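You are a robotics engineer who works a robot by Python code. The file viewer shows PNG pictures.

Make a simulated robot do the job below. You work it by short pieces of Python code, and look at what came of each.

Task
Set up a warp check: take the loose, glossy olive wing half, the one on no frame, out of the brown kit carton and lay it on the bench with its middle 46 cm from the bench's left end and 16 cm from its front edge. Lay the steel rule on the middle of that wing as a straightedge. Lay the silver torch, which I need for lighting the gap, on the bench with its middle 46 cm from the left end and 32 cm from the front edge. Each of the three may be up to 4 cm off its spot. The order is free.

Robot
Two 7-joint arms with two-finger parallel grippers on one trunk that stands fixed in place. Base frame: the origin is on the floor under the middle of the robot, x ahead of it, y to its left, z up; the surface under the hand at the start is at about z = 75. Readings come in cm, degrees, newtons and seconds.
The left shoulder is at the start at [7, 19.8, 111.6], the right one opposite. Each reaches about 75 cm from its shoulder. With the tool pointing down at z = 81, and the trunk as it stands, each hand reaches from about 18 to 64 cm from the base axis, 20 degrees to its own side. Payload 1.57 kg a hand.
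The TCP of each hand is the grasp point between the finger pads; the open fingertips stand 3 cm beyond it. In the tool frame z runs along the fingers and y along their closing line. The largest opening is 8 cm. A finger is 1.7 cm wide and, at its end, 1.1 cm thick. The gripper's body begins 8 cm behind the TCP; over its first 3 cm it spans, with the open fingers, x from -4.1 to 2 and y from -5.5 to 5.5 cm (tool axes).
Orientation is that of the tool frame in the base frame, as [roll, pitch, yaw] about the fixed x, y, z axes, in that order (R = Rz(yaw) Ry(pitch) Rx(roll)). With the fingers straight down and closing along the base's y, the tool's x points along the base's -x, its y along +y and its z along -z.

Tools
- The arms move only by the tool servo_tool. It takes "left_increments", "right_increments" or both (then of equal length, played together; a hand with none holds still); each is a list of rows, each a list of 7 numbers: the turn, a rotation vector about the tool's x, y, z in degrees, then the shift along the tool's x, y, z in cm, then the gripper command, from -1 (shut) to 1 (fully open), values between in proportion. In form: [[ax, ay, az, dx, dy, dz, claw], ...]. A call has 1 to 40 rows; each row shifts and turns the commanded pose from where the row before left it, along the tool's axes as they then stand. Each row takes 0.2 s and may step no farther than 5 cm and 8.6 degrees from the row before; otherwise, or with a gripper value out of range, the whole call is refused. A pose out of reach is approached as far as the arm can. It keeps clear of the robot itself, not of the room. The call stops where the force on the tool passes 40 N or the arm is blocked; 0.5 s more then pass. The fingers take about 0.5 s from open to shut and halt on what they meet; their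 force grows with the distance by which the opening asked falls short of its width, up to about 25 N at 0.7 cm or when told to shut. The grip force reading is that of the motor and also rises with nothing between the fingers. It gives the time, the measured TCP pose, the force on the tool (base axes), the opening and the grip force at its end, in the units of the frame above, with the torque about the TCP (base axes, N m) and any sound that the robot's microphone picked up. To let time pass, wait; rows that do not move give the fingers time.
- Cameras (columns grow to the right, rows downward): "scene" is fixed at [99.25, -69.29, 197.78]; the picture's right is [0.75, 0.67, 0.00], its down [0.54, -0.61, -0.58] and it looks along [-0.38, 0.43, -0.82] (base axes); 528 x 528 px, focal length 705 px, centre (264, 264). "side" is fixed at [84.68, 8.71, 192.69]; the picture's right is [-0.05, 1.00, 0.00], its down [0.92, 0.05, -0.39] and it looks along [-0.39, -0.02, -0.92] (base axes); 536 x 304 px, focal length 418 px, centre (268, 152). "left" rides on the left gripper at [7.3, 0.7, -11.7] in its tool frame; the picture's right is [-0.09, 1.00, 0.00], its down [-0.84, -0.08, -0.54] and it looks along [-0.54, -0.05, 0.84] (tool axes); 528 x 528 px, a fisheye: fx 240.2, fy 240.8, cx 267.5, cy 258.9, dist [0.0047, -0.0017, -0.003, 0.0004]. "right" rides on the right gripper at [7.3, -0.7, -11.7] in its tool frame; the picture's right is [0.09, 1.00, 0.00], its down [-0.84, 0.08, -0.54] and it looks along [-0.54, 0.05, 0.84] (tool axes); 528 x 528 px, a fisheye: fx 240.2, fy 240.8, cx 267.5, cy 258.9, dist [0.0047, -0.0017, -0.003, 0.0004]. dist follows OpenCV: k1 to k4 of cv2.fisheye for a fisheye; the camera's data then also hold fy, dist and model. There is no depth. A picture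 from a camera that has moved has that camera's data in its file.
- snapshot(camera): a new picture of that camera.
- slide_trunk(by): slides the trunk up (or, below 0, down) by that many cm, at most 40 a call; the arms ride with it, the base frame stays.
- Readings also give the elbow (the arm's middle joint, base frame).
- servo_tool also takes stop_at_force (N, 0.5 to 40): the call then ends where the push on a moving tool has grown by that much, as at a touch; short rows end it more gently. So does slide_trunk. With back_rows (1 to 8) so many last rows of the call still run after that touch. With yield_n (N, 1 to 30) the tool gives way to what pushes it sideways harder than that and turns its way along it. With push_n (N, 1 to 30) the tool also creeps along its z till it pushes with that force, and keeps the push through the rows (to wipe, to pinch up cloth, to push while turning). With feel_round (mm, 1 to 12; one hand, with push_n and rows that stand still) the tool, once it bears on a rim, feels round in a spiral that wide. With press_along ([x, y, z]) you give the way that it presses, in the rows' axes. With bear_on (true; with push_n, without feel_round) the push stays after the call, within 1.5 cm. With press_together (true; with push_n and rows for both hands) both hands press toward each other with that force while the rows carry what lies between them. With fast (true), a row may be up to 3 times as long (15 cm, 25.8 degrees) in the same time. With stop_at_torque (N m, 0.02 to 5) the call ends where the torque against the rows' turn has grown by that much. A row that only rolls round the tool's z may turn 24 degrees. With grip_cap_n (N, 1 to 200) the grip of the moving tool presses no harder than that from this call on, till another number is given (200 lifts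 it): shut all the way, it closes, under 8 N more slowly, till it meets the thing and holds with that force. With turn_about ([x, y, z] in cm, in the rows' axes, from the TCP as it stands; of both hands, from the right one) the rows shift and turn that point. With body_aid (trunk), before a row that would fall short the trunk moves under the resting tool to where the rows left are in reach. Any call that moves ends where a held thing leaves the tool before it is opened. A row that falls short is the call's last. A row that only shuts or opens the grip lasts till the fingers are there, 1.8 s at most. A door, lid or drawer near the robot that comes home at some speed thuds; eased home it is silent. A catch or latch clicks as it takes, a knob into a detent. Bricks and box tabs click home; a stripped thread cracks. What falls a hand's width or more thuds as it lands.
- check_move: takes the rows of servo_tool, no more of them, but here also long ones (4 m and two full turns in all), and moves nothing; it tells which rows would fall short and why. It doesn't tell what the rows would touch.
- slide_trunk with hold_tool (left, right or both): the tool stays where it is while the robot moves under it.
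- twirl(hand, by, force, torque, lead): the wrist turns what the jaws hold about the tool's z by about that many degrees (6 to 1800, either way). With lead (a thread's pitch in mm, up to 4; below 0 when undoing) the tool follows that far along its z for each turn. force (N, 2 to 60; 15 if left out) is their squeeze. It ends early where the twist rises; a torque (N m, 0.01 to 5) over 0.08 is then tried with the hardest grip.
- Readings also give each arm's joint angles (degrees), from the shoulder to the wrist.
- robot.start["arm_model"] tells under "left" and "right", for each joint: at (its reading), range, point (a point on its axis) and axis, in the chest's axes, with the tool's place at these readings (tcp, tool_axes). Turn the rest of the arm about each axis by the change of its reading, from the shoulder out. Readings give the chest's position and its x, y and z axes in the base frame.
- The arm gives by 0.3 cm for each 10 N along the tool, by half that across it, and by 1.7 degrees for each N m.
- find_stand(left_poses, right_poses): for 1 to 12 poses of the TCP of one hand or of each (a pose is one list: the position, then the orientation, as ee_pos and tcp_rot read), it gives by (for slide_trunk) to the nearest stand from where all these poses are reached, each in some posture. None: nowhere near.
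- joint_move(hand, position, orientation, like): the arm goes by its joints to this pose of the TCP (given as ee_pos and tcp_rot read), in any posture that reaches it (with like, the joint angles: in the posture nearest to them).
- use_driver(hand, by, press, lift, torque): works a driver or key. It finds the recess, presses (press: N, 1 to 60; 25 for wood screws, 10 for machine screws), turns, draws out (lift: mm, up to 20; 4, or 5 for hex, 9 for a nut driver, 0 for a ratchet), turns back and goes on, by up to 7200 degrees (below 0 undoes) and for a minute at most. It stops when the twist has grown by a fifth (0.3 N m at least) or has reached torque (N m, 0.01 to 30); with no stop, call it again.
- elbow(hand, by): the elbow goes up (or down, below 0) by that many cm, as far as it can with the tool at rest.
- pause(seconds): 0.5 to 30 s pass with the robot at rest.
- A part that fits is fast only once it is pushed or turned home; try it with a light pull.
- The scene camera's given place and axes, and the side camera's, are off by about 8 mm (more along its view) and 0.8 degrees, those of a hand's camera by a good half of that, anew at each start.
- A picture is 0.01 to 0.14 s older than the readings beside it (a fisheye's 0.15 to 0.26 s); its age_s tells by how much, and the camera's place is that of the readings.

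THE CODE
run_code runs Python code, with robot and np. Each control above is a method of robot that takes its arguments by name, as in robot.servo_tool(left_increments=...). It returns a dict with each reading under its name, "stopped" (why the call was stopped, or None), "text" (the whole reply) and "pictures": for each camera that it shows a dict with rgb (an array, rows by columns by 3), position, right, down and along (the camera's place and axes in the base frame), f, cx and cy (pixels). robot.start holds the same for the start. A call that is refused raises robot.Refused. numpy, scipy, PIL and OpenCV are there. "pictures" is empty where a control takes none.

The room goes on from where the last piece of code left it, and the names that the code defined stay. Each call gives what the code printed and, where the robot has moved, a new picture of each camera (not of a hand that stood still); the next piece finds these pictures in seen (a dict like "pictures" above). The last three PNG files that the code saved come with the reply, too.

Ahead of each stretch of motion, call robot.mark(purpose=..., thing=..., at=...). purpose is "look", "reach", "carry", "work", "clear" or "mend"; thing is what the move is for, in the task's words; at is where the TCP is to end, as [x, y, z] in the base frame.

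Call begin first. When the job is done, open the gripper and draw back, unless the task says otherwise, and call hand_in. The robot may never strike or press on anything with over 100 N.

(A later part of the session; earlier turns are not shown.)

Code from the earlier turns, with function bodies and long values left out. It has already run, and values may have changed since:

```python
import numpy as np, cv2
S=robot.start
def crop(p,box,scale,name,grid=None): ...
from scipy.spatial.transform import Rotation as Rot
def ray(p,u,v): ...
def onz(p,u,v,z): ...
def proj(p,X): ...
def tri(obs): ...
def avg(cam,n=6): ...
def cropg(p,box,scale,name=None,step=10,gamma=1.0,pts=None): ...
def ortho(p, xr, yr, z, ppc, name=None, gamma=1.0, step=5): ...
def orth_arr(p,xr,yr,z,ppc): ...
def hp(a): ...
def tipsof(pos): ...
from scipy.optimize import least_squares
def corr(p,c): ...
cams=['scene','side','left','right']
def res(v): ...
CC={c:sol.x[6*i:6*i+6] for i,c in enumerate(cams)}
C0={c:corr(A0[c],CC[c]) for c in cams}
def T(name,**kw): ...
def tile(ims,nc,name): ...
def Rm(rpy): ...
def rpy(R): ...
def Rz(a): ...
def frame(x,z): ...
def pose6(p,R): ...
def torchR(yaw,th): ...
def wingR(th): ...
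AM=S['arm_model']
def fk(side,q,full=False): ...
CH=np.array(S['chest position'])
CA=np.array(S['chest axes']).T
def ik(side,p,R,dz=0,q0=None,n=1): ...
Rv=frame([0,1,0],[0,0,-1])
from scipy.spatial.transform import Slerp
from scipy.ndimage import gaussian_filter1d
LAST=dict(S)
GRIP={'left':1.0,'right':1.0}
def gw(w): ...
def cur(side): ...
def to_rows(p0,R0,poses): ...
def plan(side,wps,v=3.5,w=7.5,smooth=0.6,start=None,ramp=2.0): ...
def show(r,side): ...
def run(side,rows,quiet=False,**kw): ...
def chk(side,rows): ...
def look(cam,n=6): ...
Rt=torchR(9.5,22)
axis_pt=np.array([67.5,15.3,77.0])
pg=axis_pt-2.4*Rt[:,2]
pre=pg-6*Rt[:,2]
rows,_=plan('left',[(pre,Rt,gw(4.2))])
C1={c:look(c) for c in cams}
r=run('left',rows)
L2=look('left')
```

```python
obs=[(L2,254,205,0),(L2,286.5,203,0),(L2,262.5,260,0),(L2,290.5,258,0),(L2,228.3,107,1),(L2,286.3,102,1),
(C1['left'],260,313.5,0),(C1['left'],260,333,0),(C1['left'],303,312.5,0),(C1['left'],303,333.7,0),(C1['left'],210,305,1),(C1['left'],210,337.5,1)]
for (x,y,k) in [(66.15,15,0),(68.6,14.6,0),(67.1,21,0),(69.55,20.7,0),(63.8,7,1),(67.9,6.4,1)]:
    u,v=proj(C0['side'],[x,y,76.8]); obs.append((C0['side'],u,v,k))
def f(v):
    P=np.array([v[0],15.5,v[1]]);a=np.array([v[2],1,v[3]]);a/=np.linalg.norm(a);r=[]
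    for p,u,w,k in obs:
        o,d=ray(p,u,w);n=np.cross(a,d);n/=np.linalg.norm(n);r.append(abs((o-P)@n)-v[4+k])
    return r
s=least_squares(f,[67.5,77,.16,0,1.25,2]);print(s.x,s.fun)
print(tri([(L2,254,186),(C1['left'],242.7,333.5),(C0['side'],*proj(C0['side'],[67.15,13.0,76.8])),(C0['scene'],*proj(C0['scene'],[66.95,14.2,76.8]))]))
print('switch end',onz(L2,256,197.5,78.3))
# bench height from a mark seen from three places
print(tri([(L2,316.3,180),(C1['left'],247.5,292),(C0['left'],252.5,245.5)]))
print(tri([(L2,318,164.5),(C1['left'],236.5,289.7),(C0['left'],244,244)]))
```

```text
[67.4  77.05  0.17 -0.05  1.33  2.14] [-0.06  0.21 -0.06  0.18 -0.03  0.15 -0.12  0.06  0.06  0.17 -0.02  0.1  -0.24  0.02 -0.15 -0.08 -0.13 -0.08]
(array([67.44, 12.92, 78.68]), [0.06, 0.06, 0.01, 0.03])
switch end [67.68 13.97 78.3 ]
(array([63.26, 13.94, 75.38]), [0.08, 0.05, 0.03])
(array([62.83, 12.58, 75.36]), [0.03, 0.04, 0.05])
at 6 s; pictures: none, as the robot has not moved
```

```python
axis_pt=np.array([67.38,15.25,77.13]); pg=axis_pt-2.3*Rt[:,2]
robot.mark(purpose='reach',thing='silver torch',at=[float(v) for v in pg])
rows,_=plan('left',[(pg,Rt,gw(3.7))],v=2)
rows+= [[0,0,0,0,0,0,-1]]
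r=run('left',rows,grip_cap_n=22)
print(pg)
```

```text
t 8.2 stopped None
  left_ee_pos [66.54, 15.57, 79.26]
  left_tcp_rot [-158.3, 0.1, -99.5]
  left_contact_force [-0.8, -0.6, 0.1]
  left_torque [-0.01, -0.04, 0.02]
  left_gripper_width 2.85
  left_finger_force 22.3
  left_joint angles [77.0, 21.8, -69.5, 61.2, 61.9, -77.9, 116.9]
  left_elbow [31.12, 26.75, 95.3]
  left joints allow a turn about the tool's z of [290.0, -60.0]
left joints allow a turn about the tool's z of: [290.0, -60.0]
chest position: [0.25, 0.07, 99.69]
[66.53 15.39 79.26]
at 8 s; pictures: scene, left, side
```

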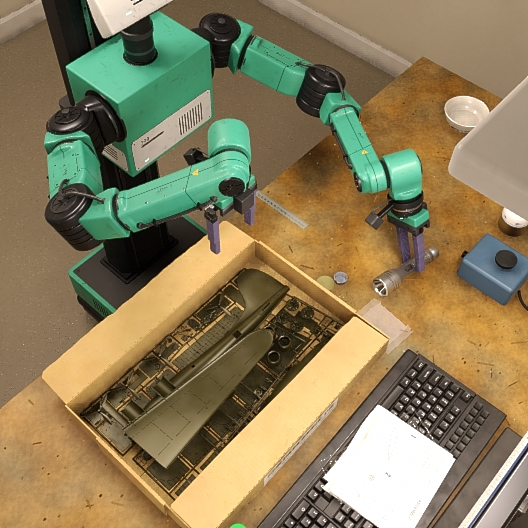

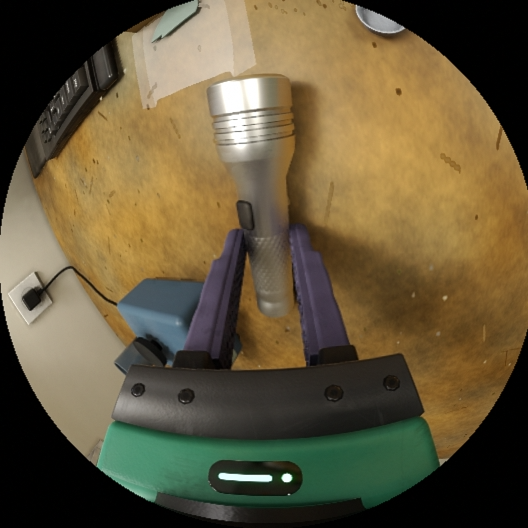

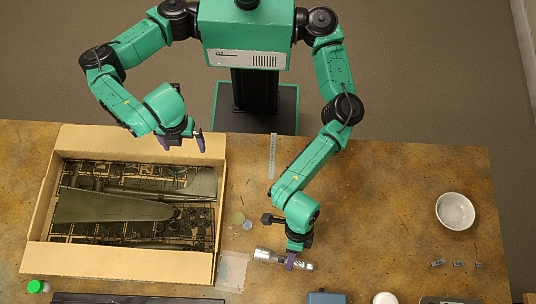

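```python
p,R=cur('left'); mid=np.array([67.1,13.8,77.2]); tgt=np.array([61.3,28.6,77.2])
Q=Rz(9.5); pp=tgt+Q@(p-mid); Rp=Q@R
robot.mark(purpose='carry',thing='silver torch',at=[float(v) for v in pp])
rows,_=plan('left',[(p+[-1,0.5,4.5],R,-1),(pp+[0,-0.5,4.5],Rp,-1),(pp+[0,0,0.0],Rp,-1)],v=2.5,ramp=3)
t=chk('left',rows)
if 'every row' in t:
    r=run('left',rows+[[0,0,0,0,0,0,-1]]*2); print(pp)
tile([ortho(C0[c],(26,40),(66,80),75.33,30,step=2) for c in ['scene','side']],2,'a.png')
```

```text
13 rows: every row is in reach
t 10.7 stopped stopped in row 10 (left hand): the held thing left the tool; the commanded pose is now the measured one
  left_ee_pos [60.74, 28.96, 83.09]
  left_tcp_rot [-158.0, 0.2, -90.7]
  left_contact_force [-0.3, -1.0, -0.1]
  left_torque [0.02, 0.03, 0.0]
  left_gripper_width 0.0
  left_finger_force 15.9
  left_joint angles [72.9, 48.6, -62.0, 85.7, 65.5, -85.1, 121.1]
  left_elbow [24.76, 36.67, 95.47]
  left joints allow a turn about the tool's z of [290.0, -50.0]
left joints allow a turn about the tool's z of: [290.0, -50.0]
chest position: [0.31, -0.04, 99.53]
stopped in row 10 (left hand): the held thing left the tool; the commanded pose is now the measured one
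[60.46 30.25 79.26]
at 11 s; pictures: scene, left, side, a.png
```

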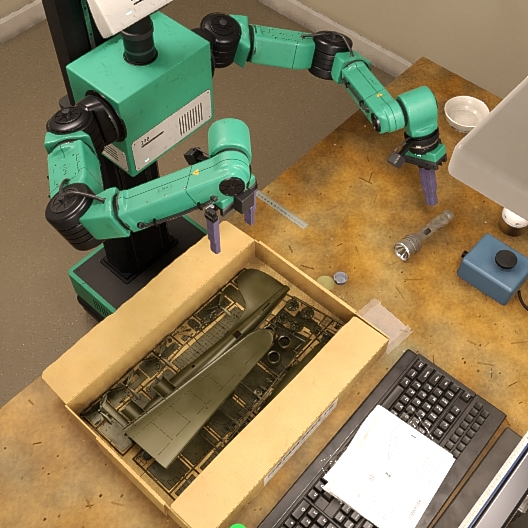

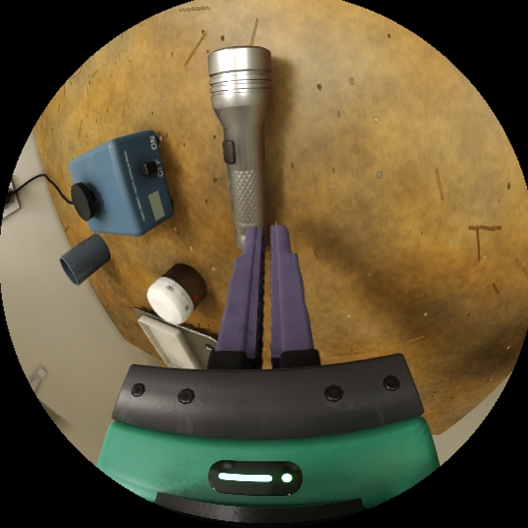

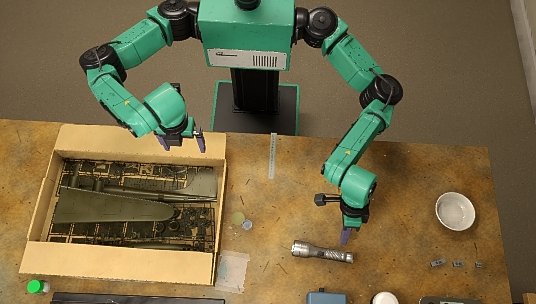

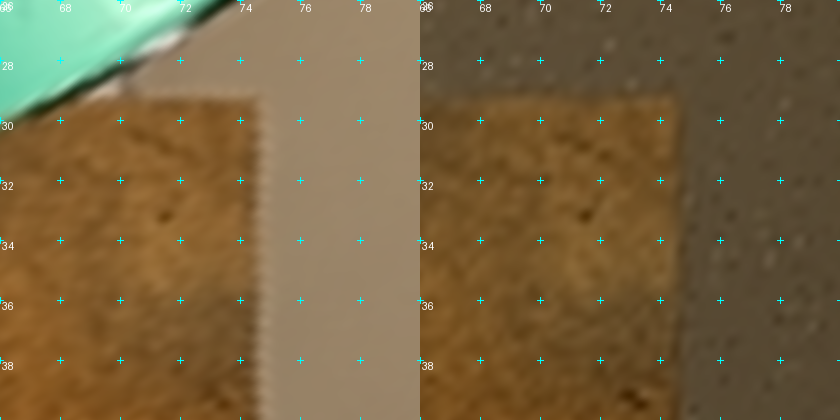

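```python
C2={c:look(c) for c in ['scene','side','left']}
tile([ortho(C2[c],(56,74),(10,38),77.2,22,gamma=.9,step=2) for c in C2]+[ortho(L2,(58,76),(0,28),77.2,22,gamma=.9,step=2)],2,'a.png')
cropg(C2['left'],(190,30,330,290),4,'b.png')
tile([cropg(C0['scene'],(365,240,445,305),8),cropg(C2['scene'],(385,203,465,268),8)],2,'c.png')
```

```text
at 11 s; pictures: a.png, b.png, c.png
```

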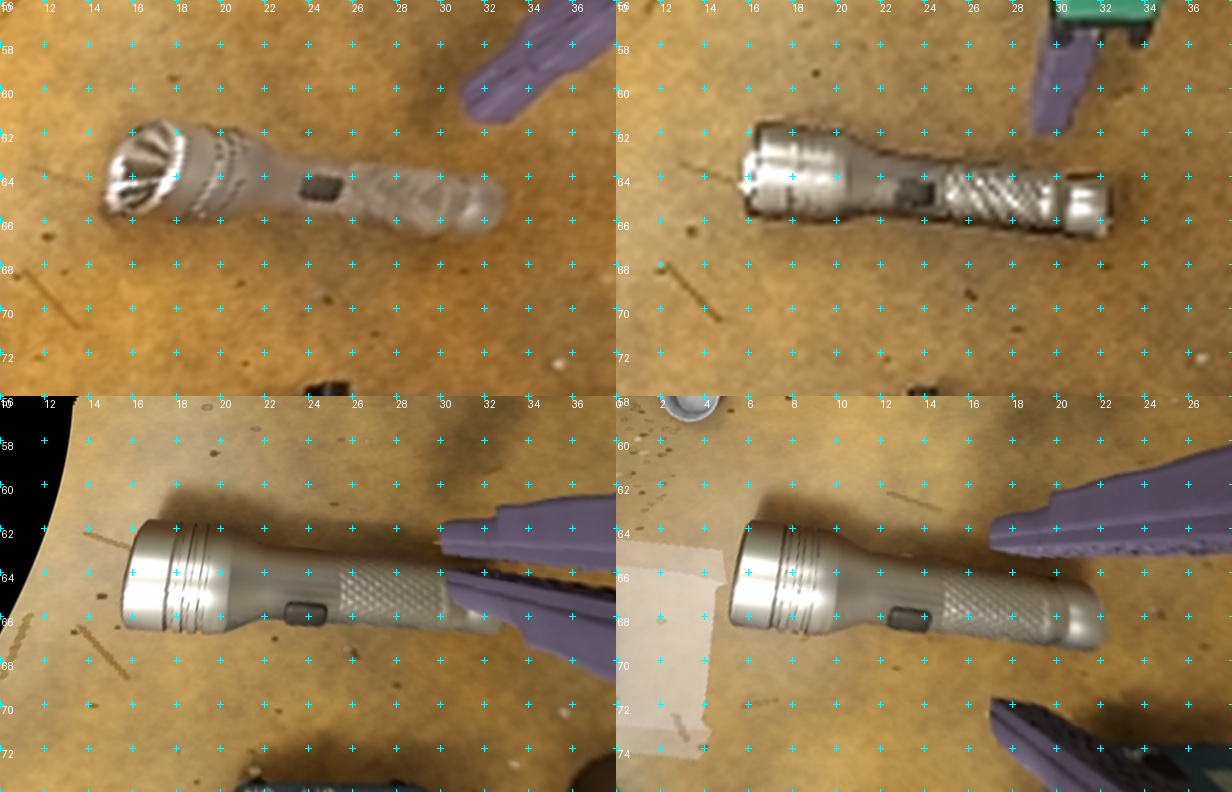

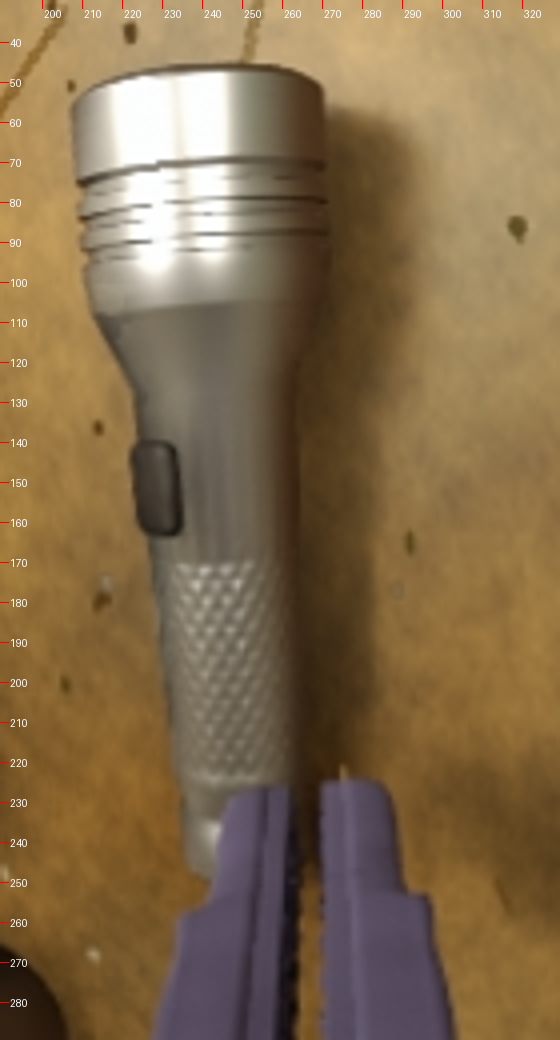

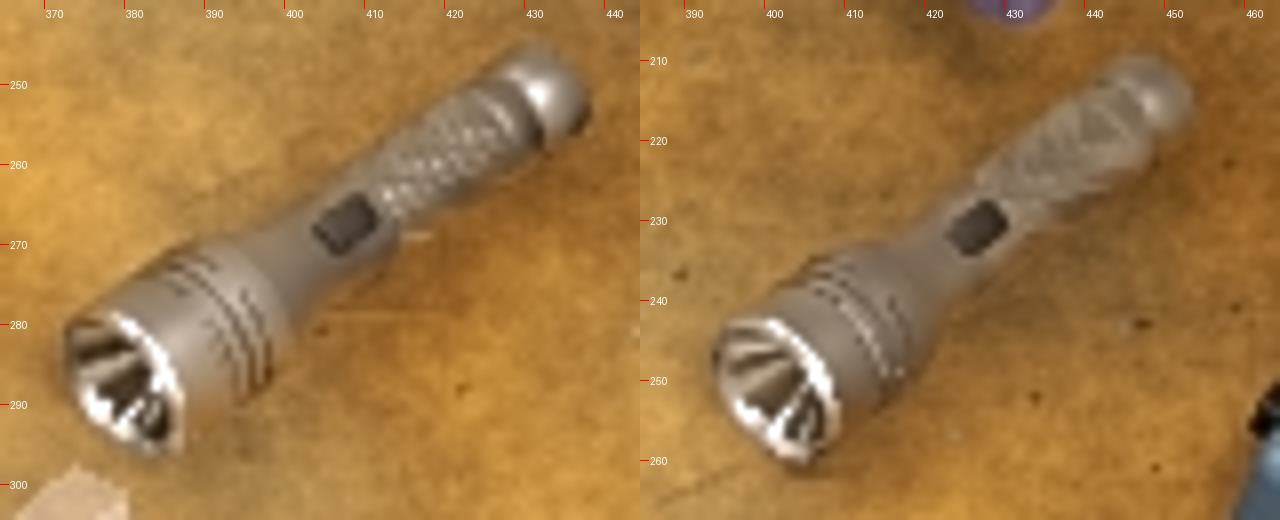

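```python
Rt2=torchR(5.85,10); ax2=np.array([64.48,23.4,77.2]); pg2=ax2-1.8*Rt2[:,2]
robot.mark(purpose='mend',thing='silver torch',at=[float(v) for v in pg2])
rows,poses=plan('left',[(pg2-5.0*Rt2[:,2],Rt2,gw(4.4)),(pg2,Rt2,gw(4.0))],v=1.6,smooth=.5)
for p,R,g in poses: print(p+3*R[:,2],(g+1)*4)
t=chk('left',rows)
if 'every row' in t:
    r=run('left',rows+[[0,0,0,0,0,0,-1]],grip_cap_n=200); print(pg2)
```

```text
[61.99 28.6  80.35] 0.2866262206415553
[62.38 27.52 80.46] 1.1465048825662203
[62.89 26.09 80.62] 2.293009765132441
[63.39 24.68 80.77] 3.4395146476986613
[63.82 23.65 80.46] 4.3794767313026
[64.14 23.44 79.13] 4.252984487535067
[64.41 23.41 77.58] 4.126492243767533
[64.62 23.39 76.41] 4.031623060941883
[64.69 23.38 76.02] 4.0
9 rows: every row is in reach
t 13.3 stopped None
  left_ee_pos [64.28, 23.56, 78.91]
  left_tcp_rot [-170.2, 0.2, -95.9]
  left_contact_force [0.5, -0.6, 0.9]
  left_torque [0.0, 0.01, 0.01]
  left_gripper_width 2.86
  left_finger_force 25.2
  left_joint angles [80.5, 22.2, -67.3, 47.6, 67.4, -88.1, 106.2]
  left_elbow [31.04, 26.86, 96.69]
  left joints allow a turn about the tool's z of [280.0, -70.0]
left joints allow a turn about the tool's z of: [280.0, -70.0]
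chest position: [0.33, -0.06, 99.53]
[64.17 23.43 78.97]
at 13 s; pictures: scene, left, side
```

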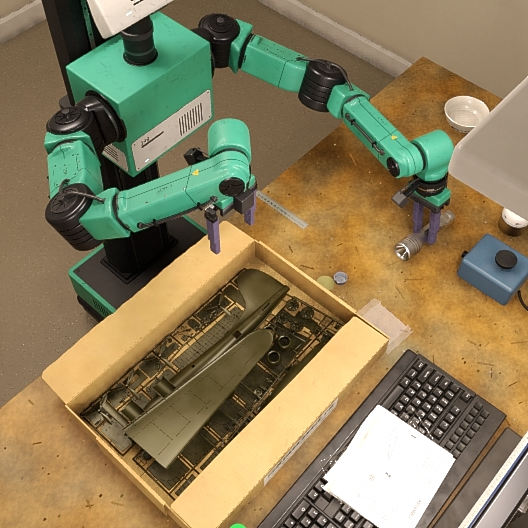

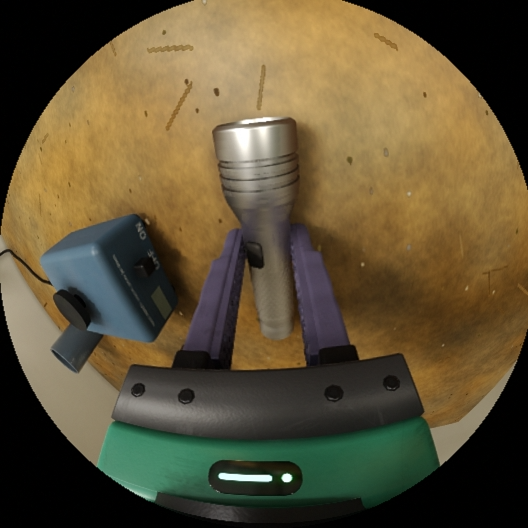

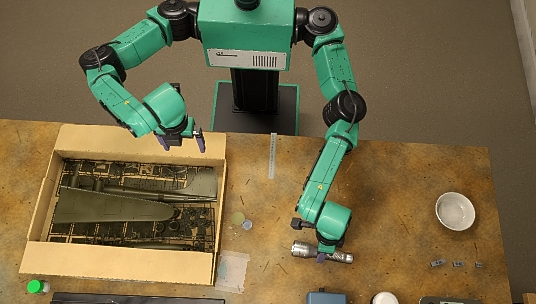

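```python
p,R=cur('left'); mid=np.array([64.65,24.25,77.2]); tgt=np.array([61.3,28.6,77.2])
Q=Rz(5.85); pp=tgt+Q@(p-mid)+[0,0,0.03]; Rp=Q@R
robot.mark(purpose='carry',thing='silver torch',at=[float(v) for v in pp])
rows,_=plan('left',[(p+[-.3,0.3,2],R,-1),(pp+[0.1,-0.2,2],Rp,-1),(pp,Rp,-1)],v=1.3,ramp=2.5)
r=run('left',rows); print(pp)
```

```text
t 15.6 stopped None
  left_ee_pos [60.91, 27.72, 78.98]
  left_tcp_rot [-169.9, 0.2, -90.1]
  left_contact_force [-0.1, 0.2, -1.4]
  left_torque [-0.06, 0.04, -0.01]
  left_gripper_width 2.86
  left_finger_force 24.7
  left_joint angles [75.5, 37.1, -65.2, 67.7, 68.4, -90.9, 116.0]
  left_elbow [28.0, 32.85, 95.31]
  left joints allow a turn about the tool's z of [290.0, -60.0]
left joints allow a turn about the tool's z of: [290.0, -60.0]
chest position: [0.35, -0.03, 99.5]
[61.   27.88 78.94]
at 16 s; pictures: scene, left, side
```

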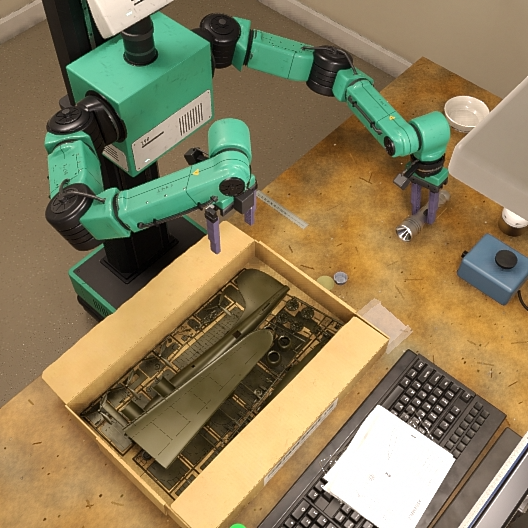

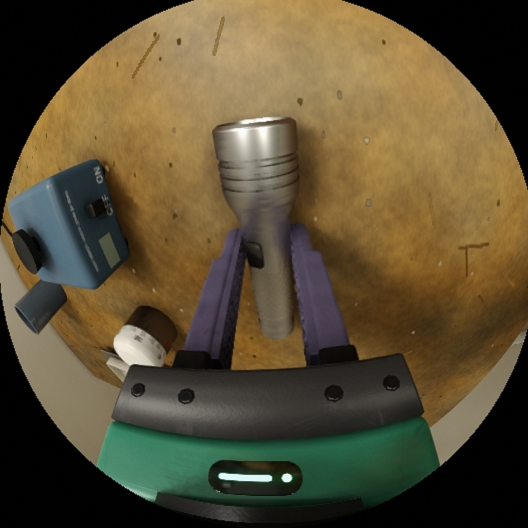

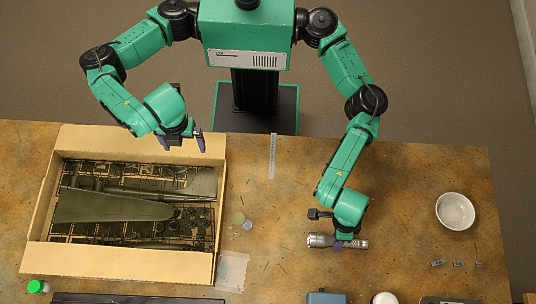

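```python
Rdown=frame([-1,0,0],[0,0,-1]); park=np.array([42,41,94.])
robot.mark(purpose='clear',thing='silver torch',at=[float(v) for v in park])
p,R=cur('left'); p1=p+[0,0,-0.08]
rows=to_rows(p,R,[(p1,R,-1),(p1,R,gw(4.0))]); GRIP['left']=gw(4.0)
rows+=plan('left',[(p1-8*R[:,2],R,None),(park,Rdown,None)],start=(p1,R))[0]
t=chk('left',rows)
if 'every row' in t: r=run('left',rows)
C3={c:look(c) for c in ['scene','side','right']}
tile([ortho(C3[c],(52,70),(14,42),77.2,22,gamma=.9,step=2) for c in ['scene','side']],2,'a.png')
tile([ortho(p,(46,64),(-42,-14),78.3,25,gamma=.65,step=2) for p in [C3['scene'],C3['side'],C3['right'],C0['right']]],2,'b.png')
```

```text
19 rows: every row is in reach
t 20.0 stopped None
  left_ee_pos [42.06, 41.16, 93.88]
  left_tcp_rot [-179.7, 0.0, 179.9]
  left_contact_force [-0.3, 0.4, -0.9]
  left_torque [0.0, 0.02, 0.0]
  left_gripper_width 3.95
  left_finger_force 0.0
  left_joint angles [108.3, 76.7, -81.4, 97.6, 98.5, -115.2, 23.1]
  left_elbow [14.9, 43.68, 102.39]
  left joints allow a turn about the tool's z of [190.0, -150.0]
left joints allow a turn about the tool's z of: [190.0, -150.0]
chest position: [0.39, 0.1, 99.42]
at 20 s; pictures: scene, left, side, a.png, b.png
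```

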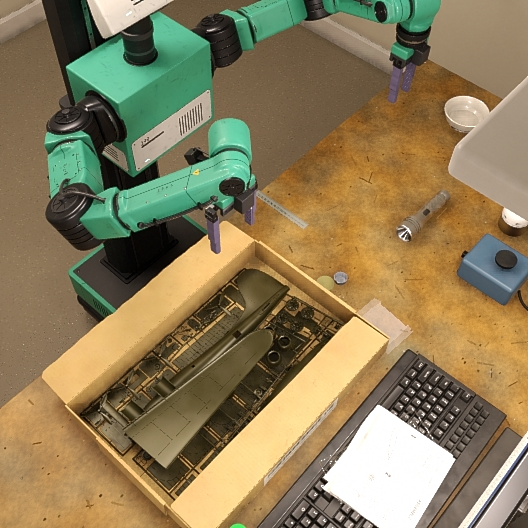

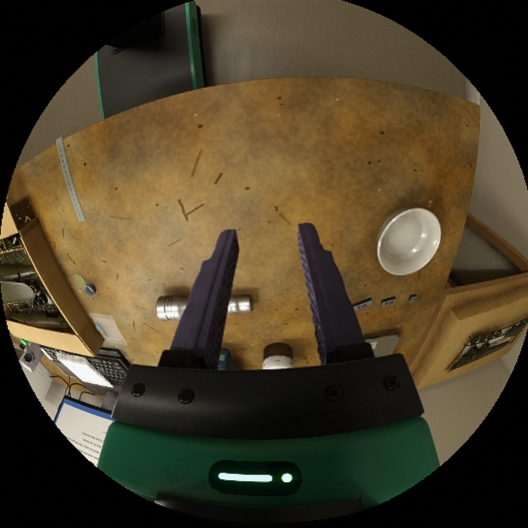

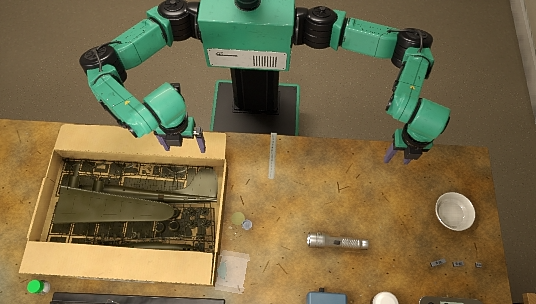

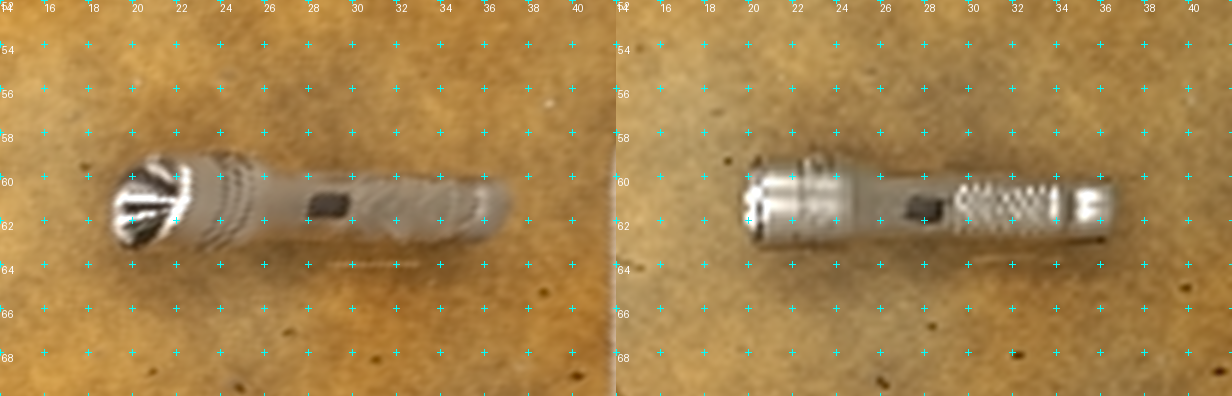

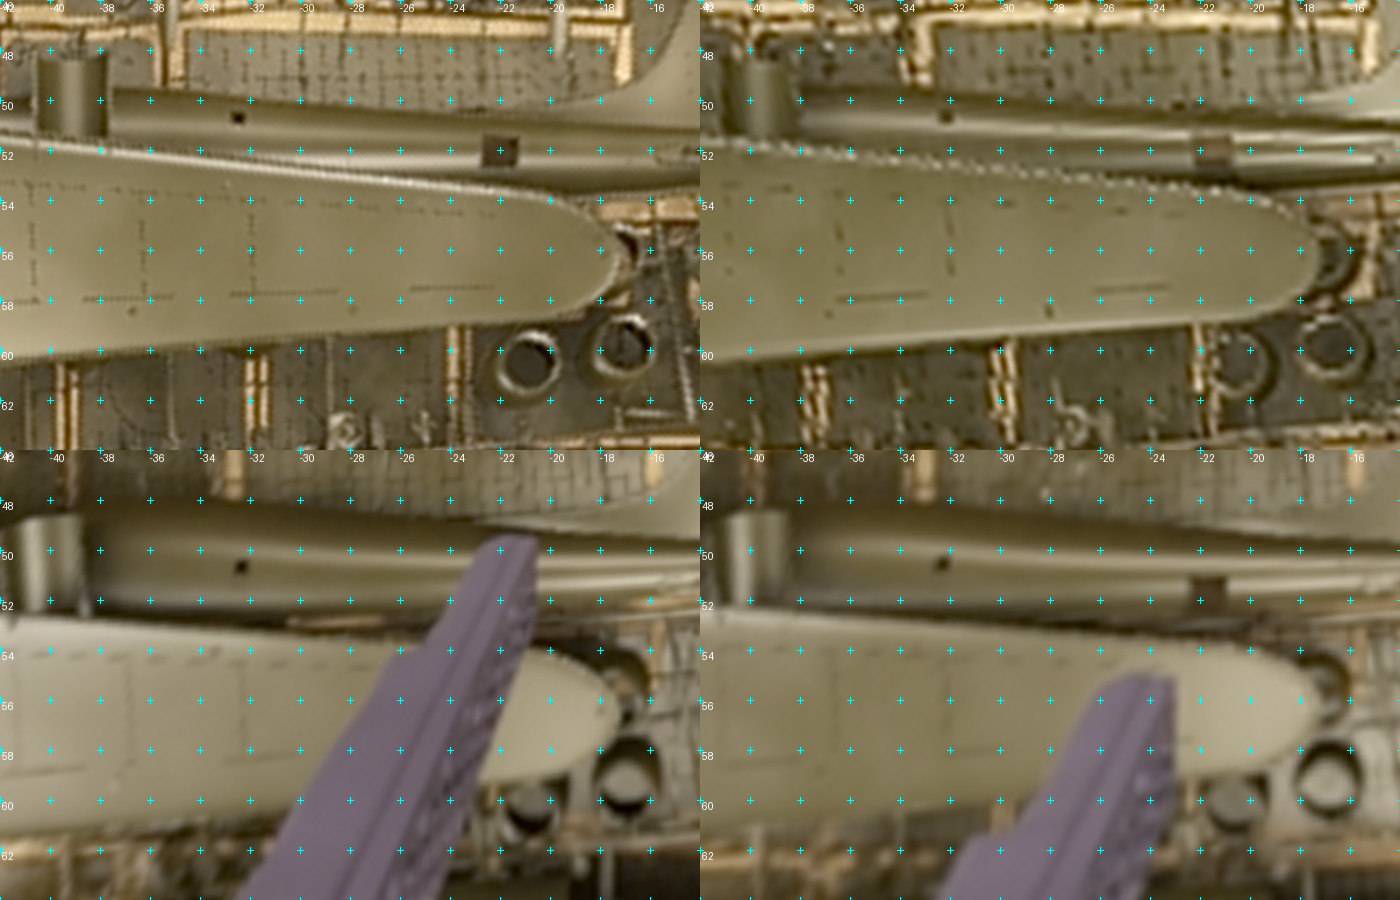

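```python
w1=np.array([52,-31.5,87.5])
robot.mark(purpose='reach',thing='loose olive wing half',at=[float(v) for v in w1])
rows,_=plan('right',[(w1,Rv,1.0)])
t=chk('right',rows)
if 'every row' in t: r=run('right',rows)
R4=look('right')
cropg(R4,(110,70,410,380),4,'a.png',gamma=.65,step=20)
ortho(R4,(44,66),(-54,-14),79,32,'b.png',gamma=.65,step=2)
```

```text
15 rows: every row is in reach
t 23.8 stopped None
  right_ee_pos [51.84, -31.52, 87.47]
  right_tcp_rot [179.9, 0.1, 90.3]
  right_contact_force [0.2, 0.3, 0.1]
  right_torque [0.01, 0.01, -0.02]
  right_gripper_width 8.0
  right_finger_force 0.1
  right_joint angles [102.0, 52.0, -91.2, 58.9, -88.0, 100.7, -83.4]
  right_elbow [24.04, -37.81, 103.14]
  right joints allow a turn about the tool's z of [250.0, -80.0]
right joints allow a turn about the tool's z of: [250.0, -80.0]
chest position: [0.23, -0.07, 99.5]
at 24 s; pictures: scene, right, side, a.png, b.png
```

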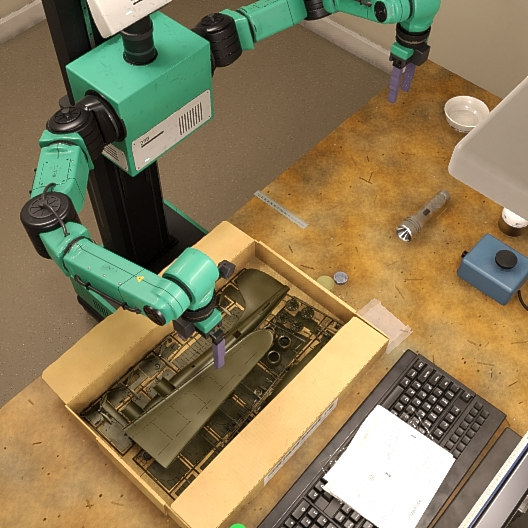

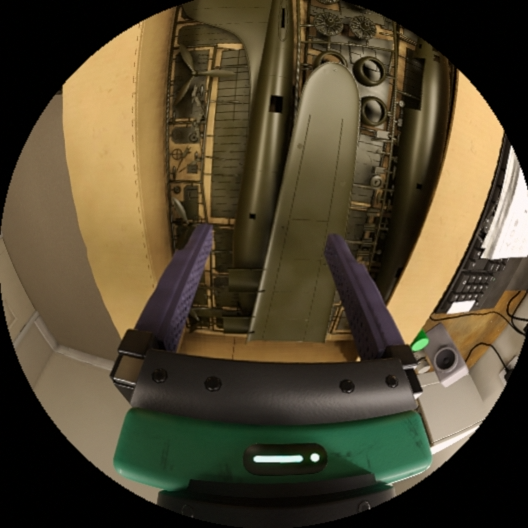

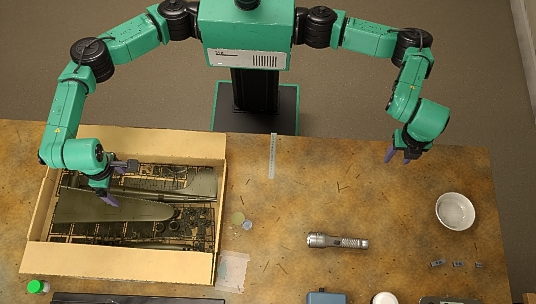

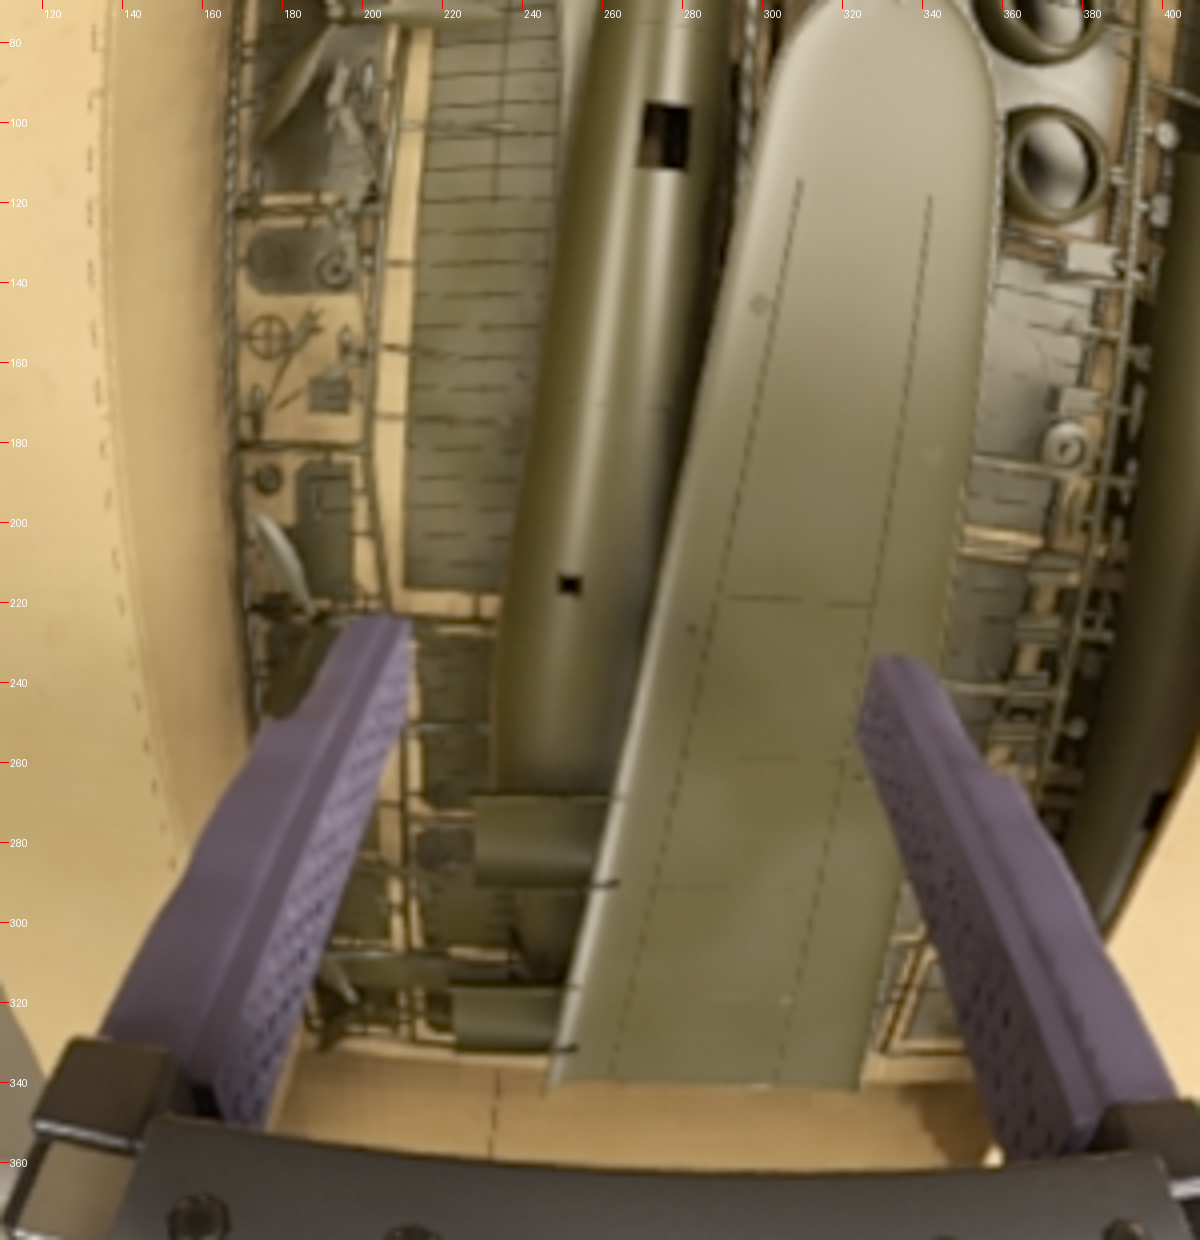

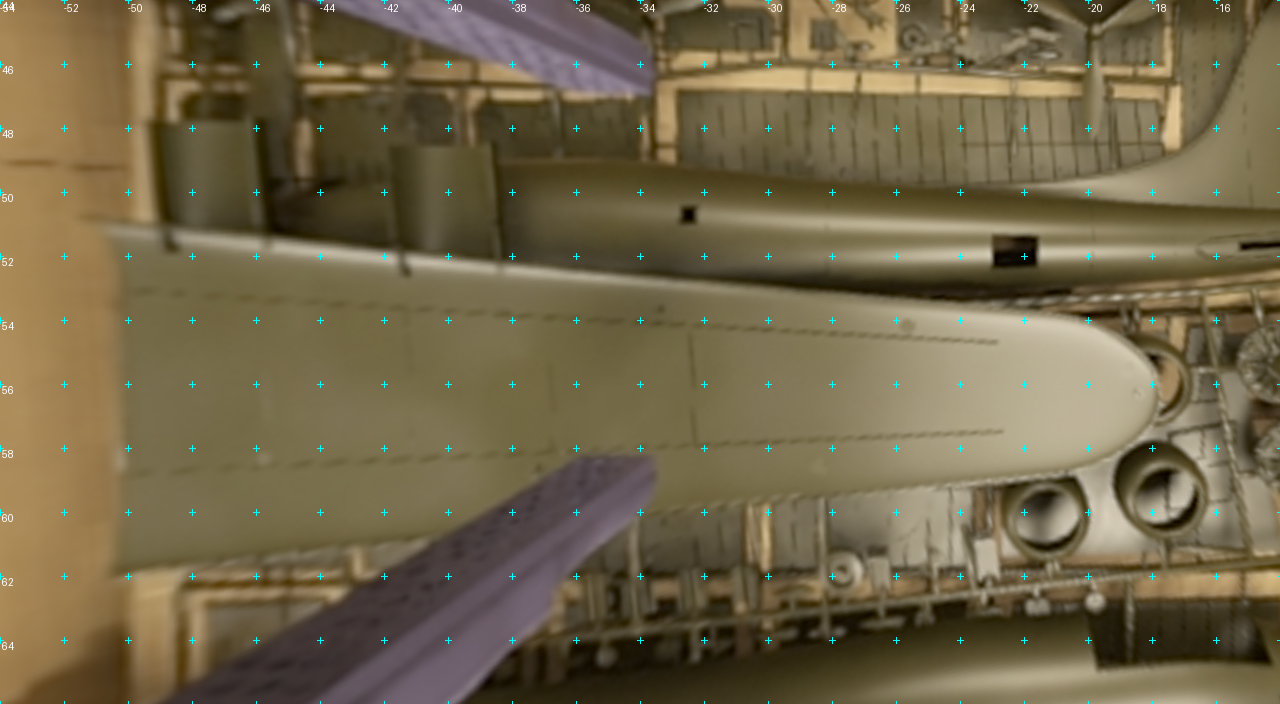

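```python
R1=C1['right']
def T2(n,a,b,sc=None):
    o=[(R4,*a),(R1,*b)]+([(C0['scene'],*sc)] if sc else []); print(n,*tri(o[:2]),*(tri(o) if sc else ''))
T2('poke2',(263.5,290),(93.3,238.5));T2('poke1',(253.5,331.3),(63.8,234))
T2('dot',(282,226.7),(133.2,246.5));T2('fus hole',(251.8,215.3),(135.3,227),(192.5,365.5))
T2('tipdot',(333,70),(227.5,266.5))
T2('n2 tipside',(227.3,267.3),(100,213.7));T2('n2 rootside',(228.3,290.3),(86,216))
T2('n1 tipside',(222,315.5),(68.7,211));T2('n1 rootside',(223,332.3),(58.5,213))
T2('rootLE',(246,341.5),(56.5,230.5),(124,433));T2('rootTE',(324.3,342.3),(73,278),(166,468))
print('window',*tri([(R4,275.3,103.3),(C0['scene'],236.5,333.7),(C0['right'],218.3,207.7)]))
tile([ortho(p,(44,58),(-53,-33),79.3,32,gamma=.6,step=2) for p in [C3['scene'],C3['side'],R1,R4]],2,'a.png')
cropg(R1,(45,195,120,250),14,'b.png',gamma=.6)
cropg(R4,(200,250,290,350),11,'c.png',gamma=.55)
```

```text
poke2 [ 52.54 -41.24  78.94] [0.06, 0.06]
poke1 [ 51.81 -48.26  79.19] [0.04, 0.04]
dot [ 53.67 -33.41  78.71] [0.07, 0.07]
fus hole [ 50.68 -32.85  77.87] [0.06, 0.06] [ 50.6  -32.58  78.31] [0.16, 0.13, 0.11]
tipdot [ 56.44 -18.23  77.98] [0.08, 0.08]
n2 tipside [ 48.37 -38.99  78.29] [0.03, 0.03]
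n2 rootside [ 48.55 -41.77  78.82] [0.06, 0.06]
n1 tipside [ 47.7  -45.97  78.75] [0.17, 0.17]
n1 rootside [ 47.83 -48.36  79.37] [0.29, 0.29]
rootLE [ 50.9  -49.58  79.8 ] [0.17, 0.17] [ 51.18 -50.09  79.31] [0.37, 0.12, 0.34]
rootTE [ 62.2  -50.88  78.6 ] [0.06, 0.06] [ 61.5  -49.52  79.63] [0.17, 0.24, 0.11]
window [ 51.83 -21.92  77.75] [0.26, 0.14, 0.13]
at 24 s; pictures: a.png, b.png, c.png
```

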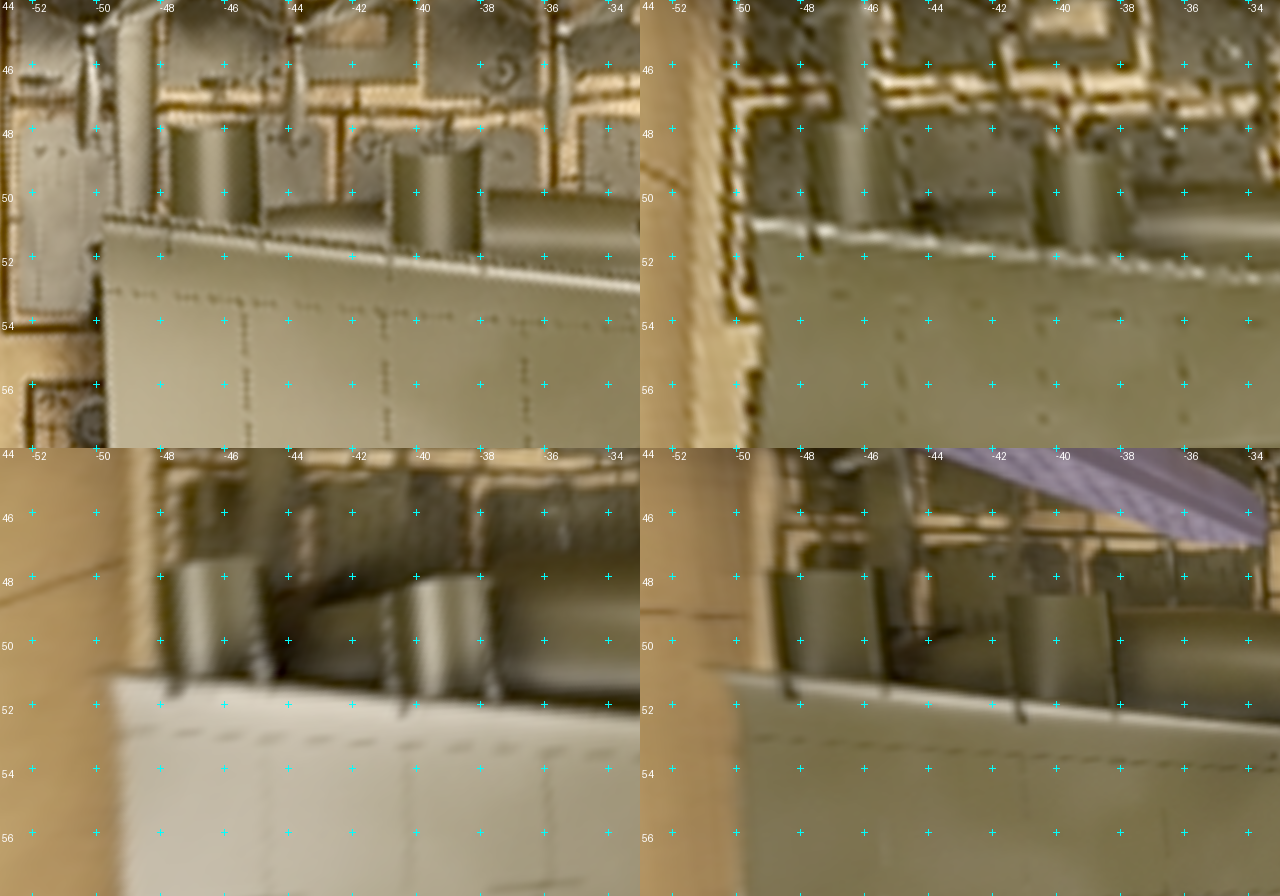

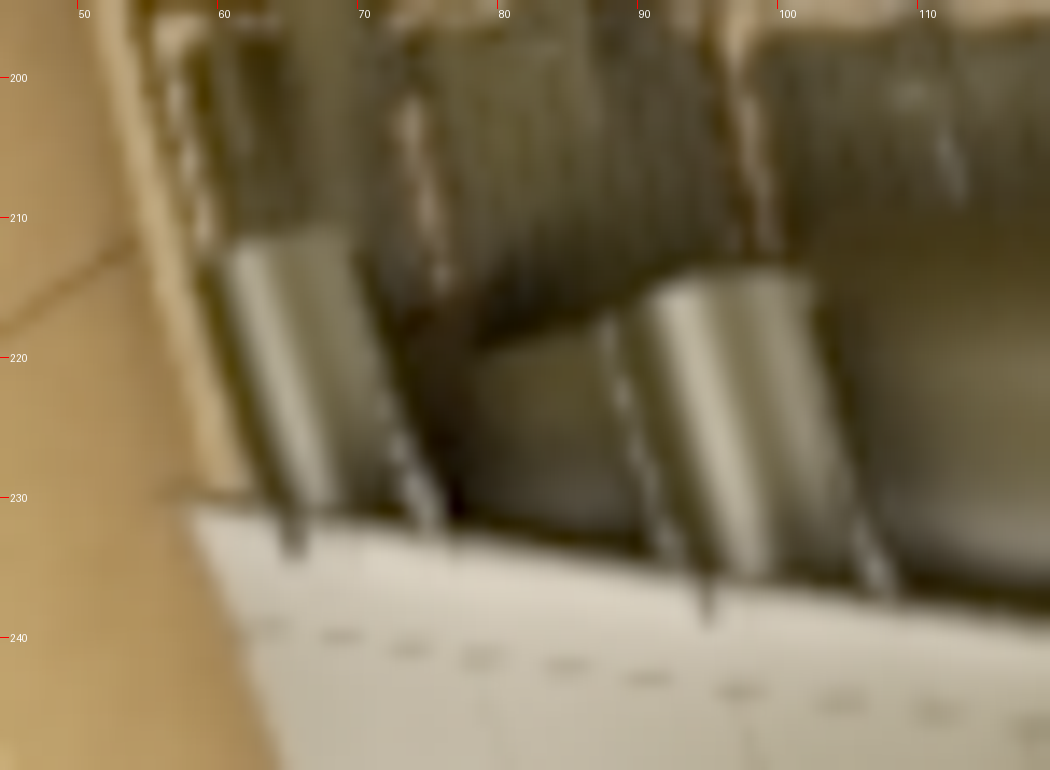

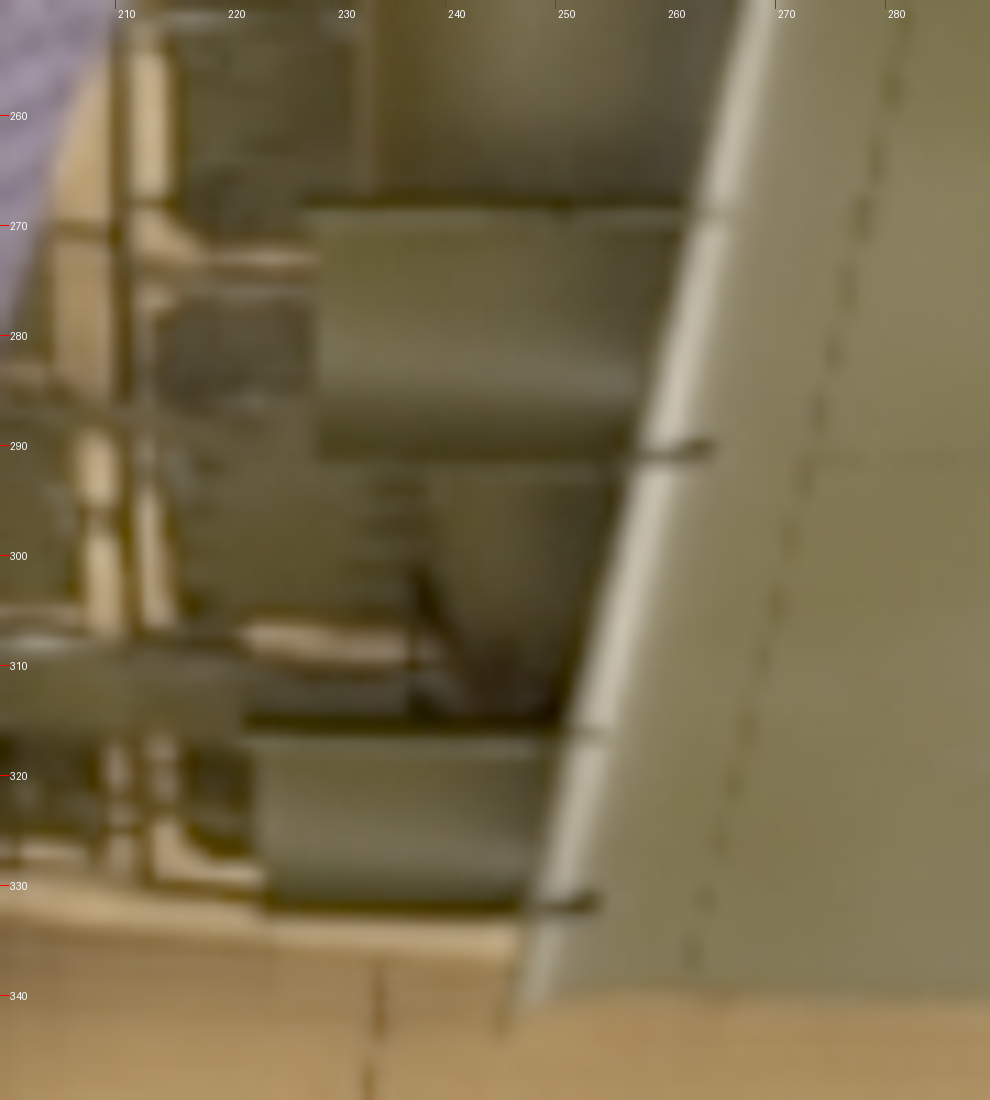

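```python
Rn=Rot.from_euler('x',-2.0,degrees=True).as_matrix()@frame([1,0.008,0],[0,0,-1])
gn=np.array([49.3,-46.6,81.0]); pren=gn+[0,0,4.0]
print(robot.find_stand(right_poses=[pose6(gn,Rn),pose6([39,16.3,78.4],Rn),pose6([39,16.3,84],Rn)])['text'])
robot.mark(purpose='reach',thing='loose olive wing half',at=[float(v) for v in gn])
rows,_=plan('right',[(pren,Rn,gw(4.2))])
ext=to_rows(pren,Rn,[(gn,Rn,0),(gn+[-1,0,7],Rn,0),(np.array([43,-15,88.]),Rn,0),(np.array([40,5,87.]),Rn,0),(np.array([39,16.3,82.]),Rn,0),(np.array([39,16.3,78.3]),Rn,0)])
t=chk('right',rows+ext)
if 'every row' in t:
    r=run('right',rows)
    R5=look('right')
    cropg(R5,(170,110,370,310),5.5,'a.png',gamma=.6,step=20)
    ortho(R5,(44,58),(-53,-33),79.3,50,'b.png',gamma=.6,step=1)
```

```text
by: 0.0
20 rows: every row is in reach
t 27.1 stopped None
  right_ee_pos [49.21, -46.59, 85.11]
  right_tcp_rot [178.2, 0.0, 0.0]
  right_contact_force [0.1, 1.1, -0.1]
  right_torque [0.0, -0.02, 0.01]
  right_gripper_width 4.18
  right_finger_force 0.1
  right_joint angles [102.4, 61.6, -95.5, 44.9, -91.5, 97.3, -17.2]
  right_elbow [21.21, -40.69, 102.43]
  right joints allow a turn about the tool's z of [190.0, -150.0]
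right joints allow a turn about the tool's z of: [190.0, -150.0]
chest position: [0.23, -0.11, 99.48]
at 27 s; pictures: scene, right, side, a.png, b.png
```

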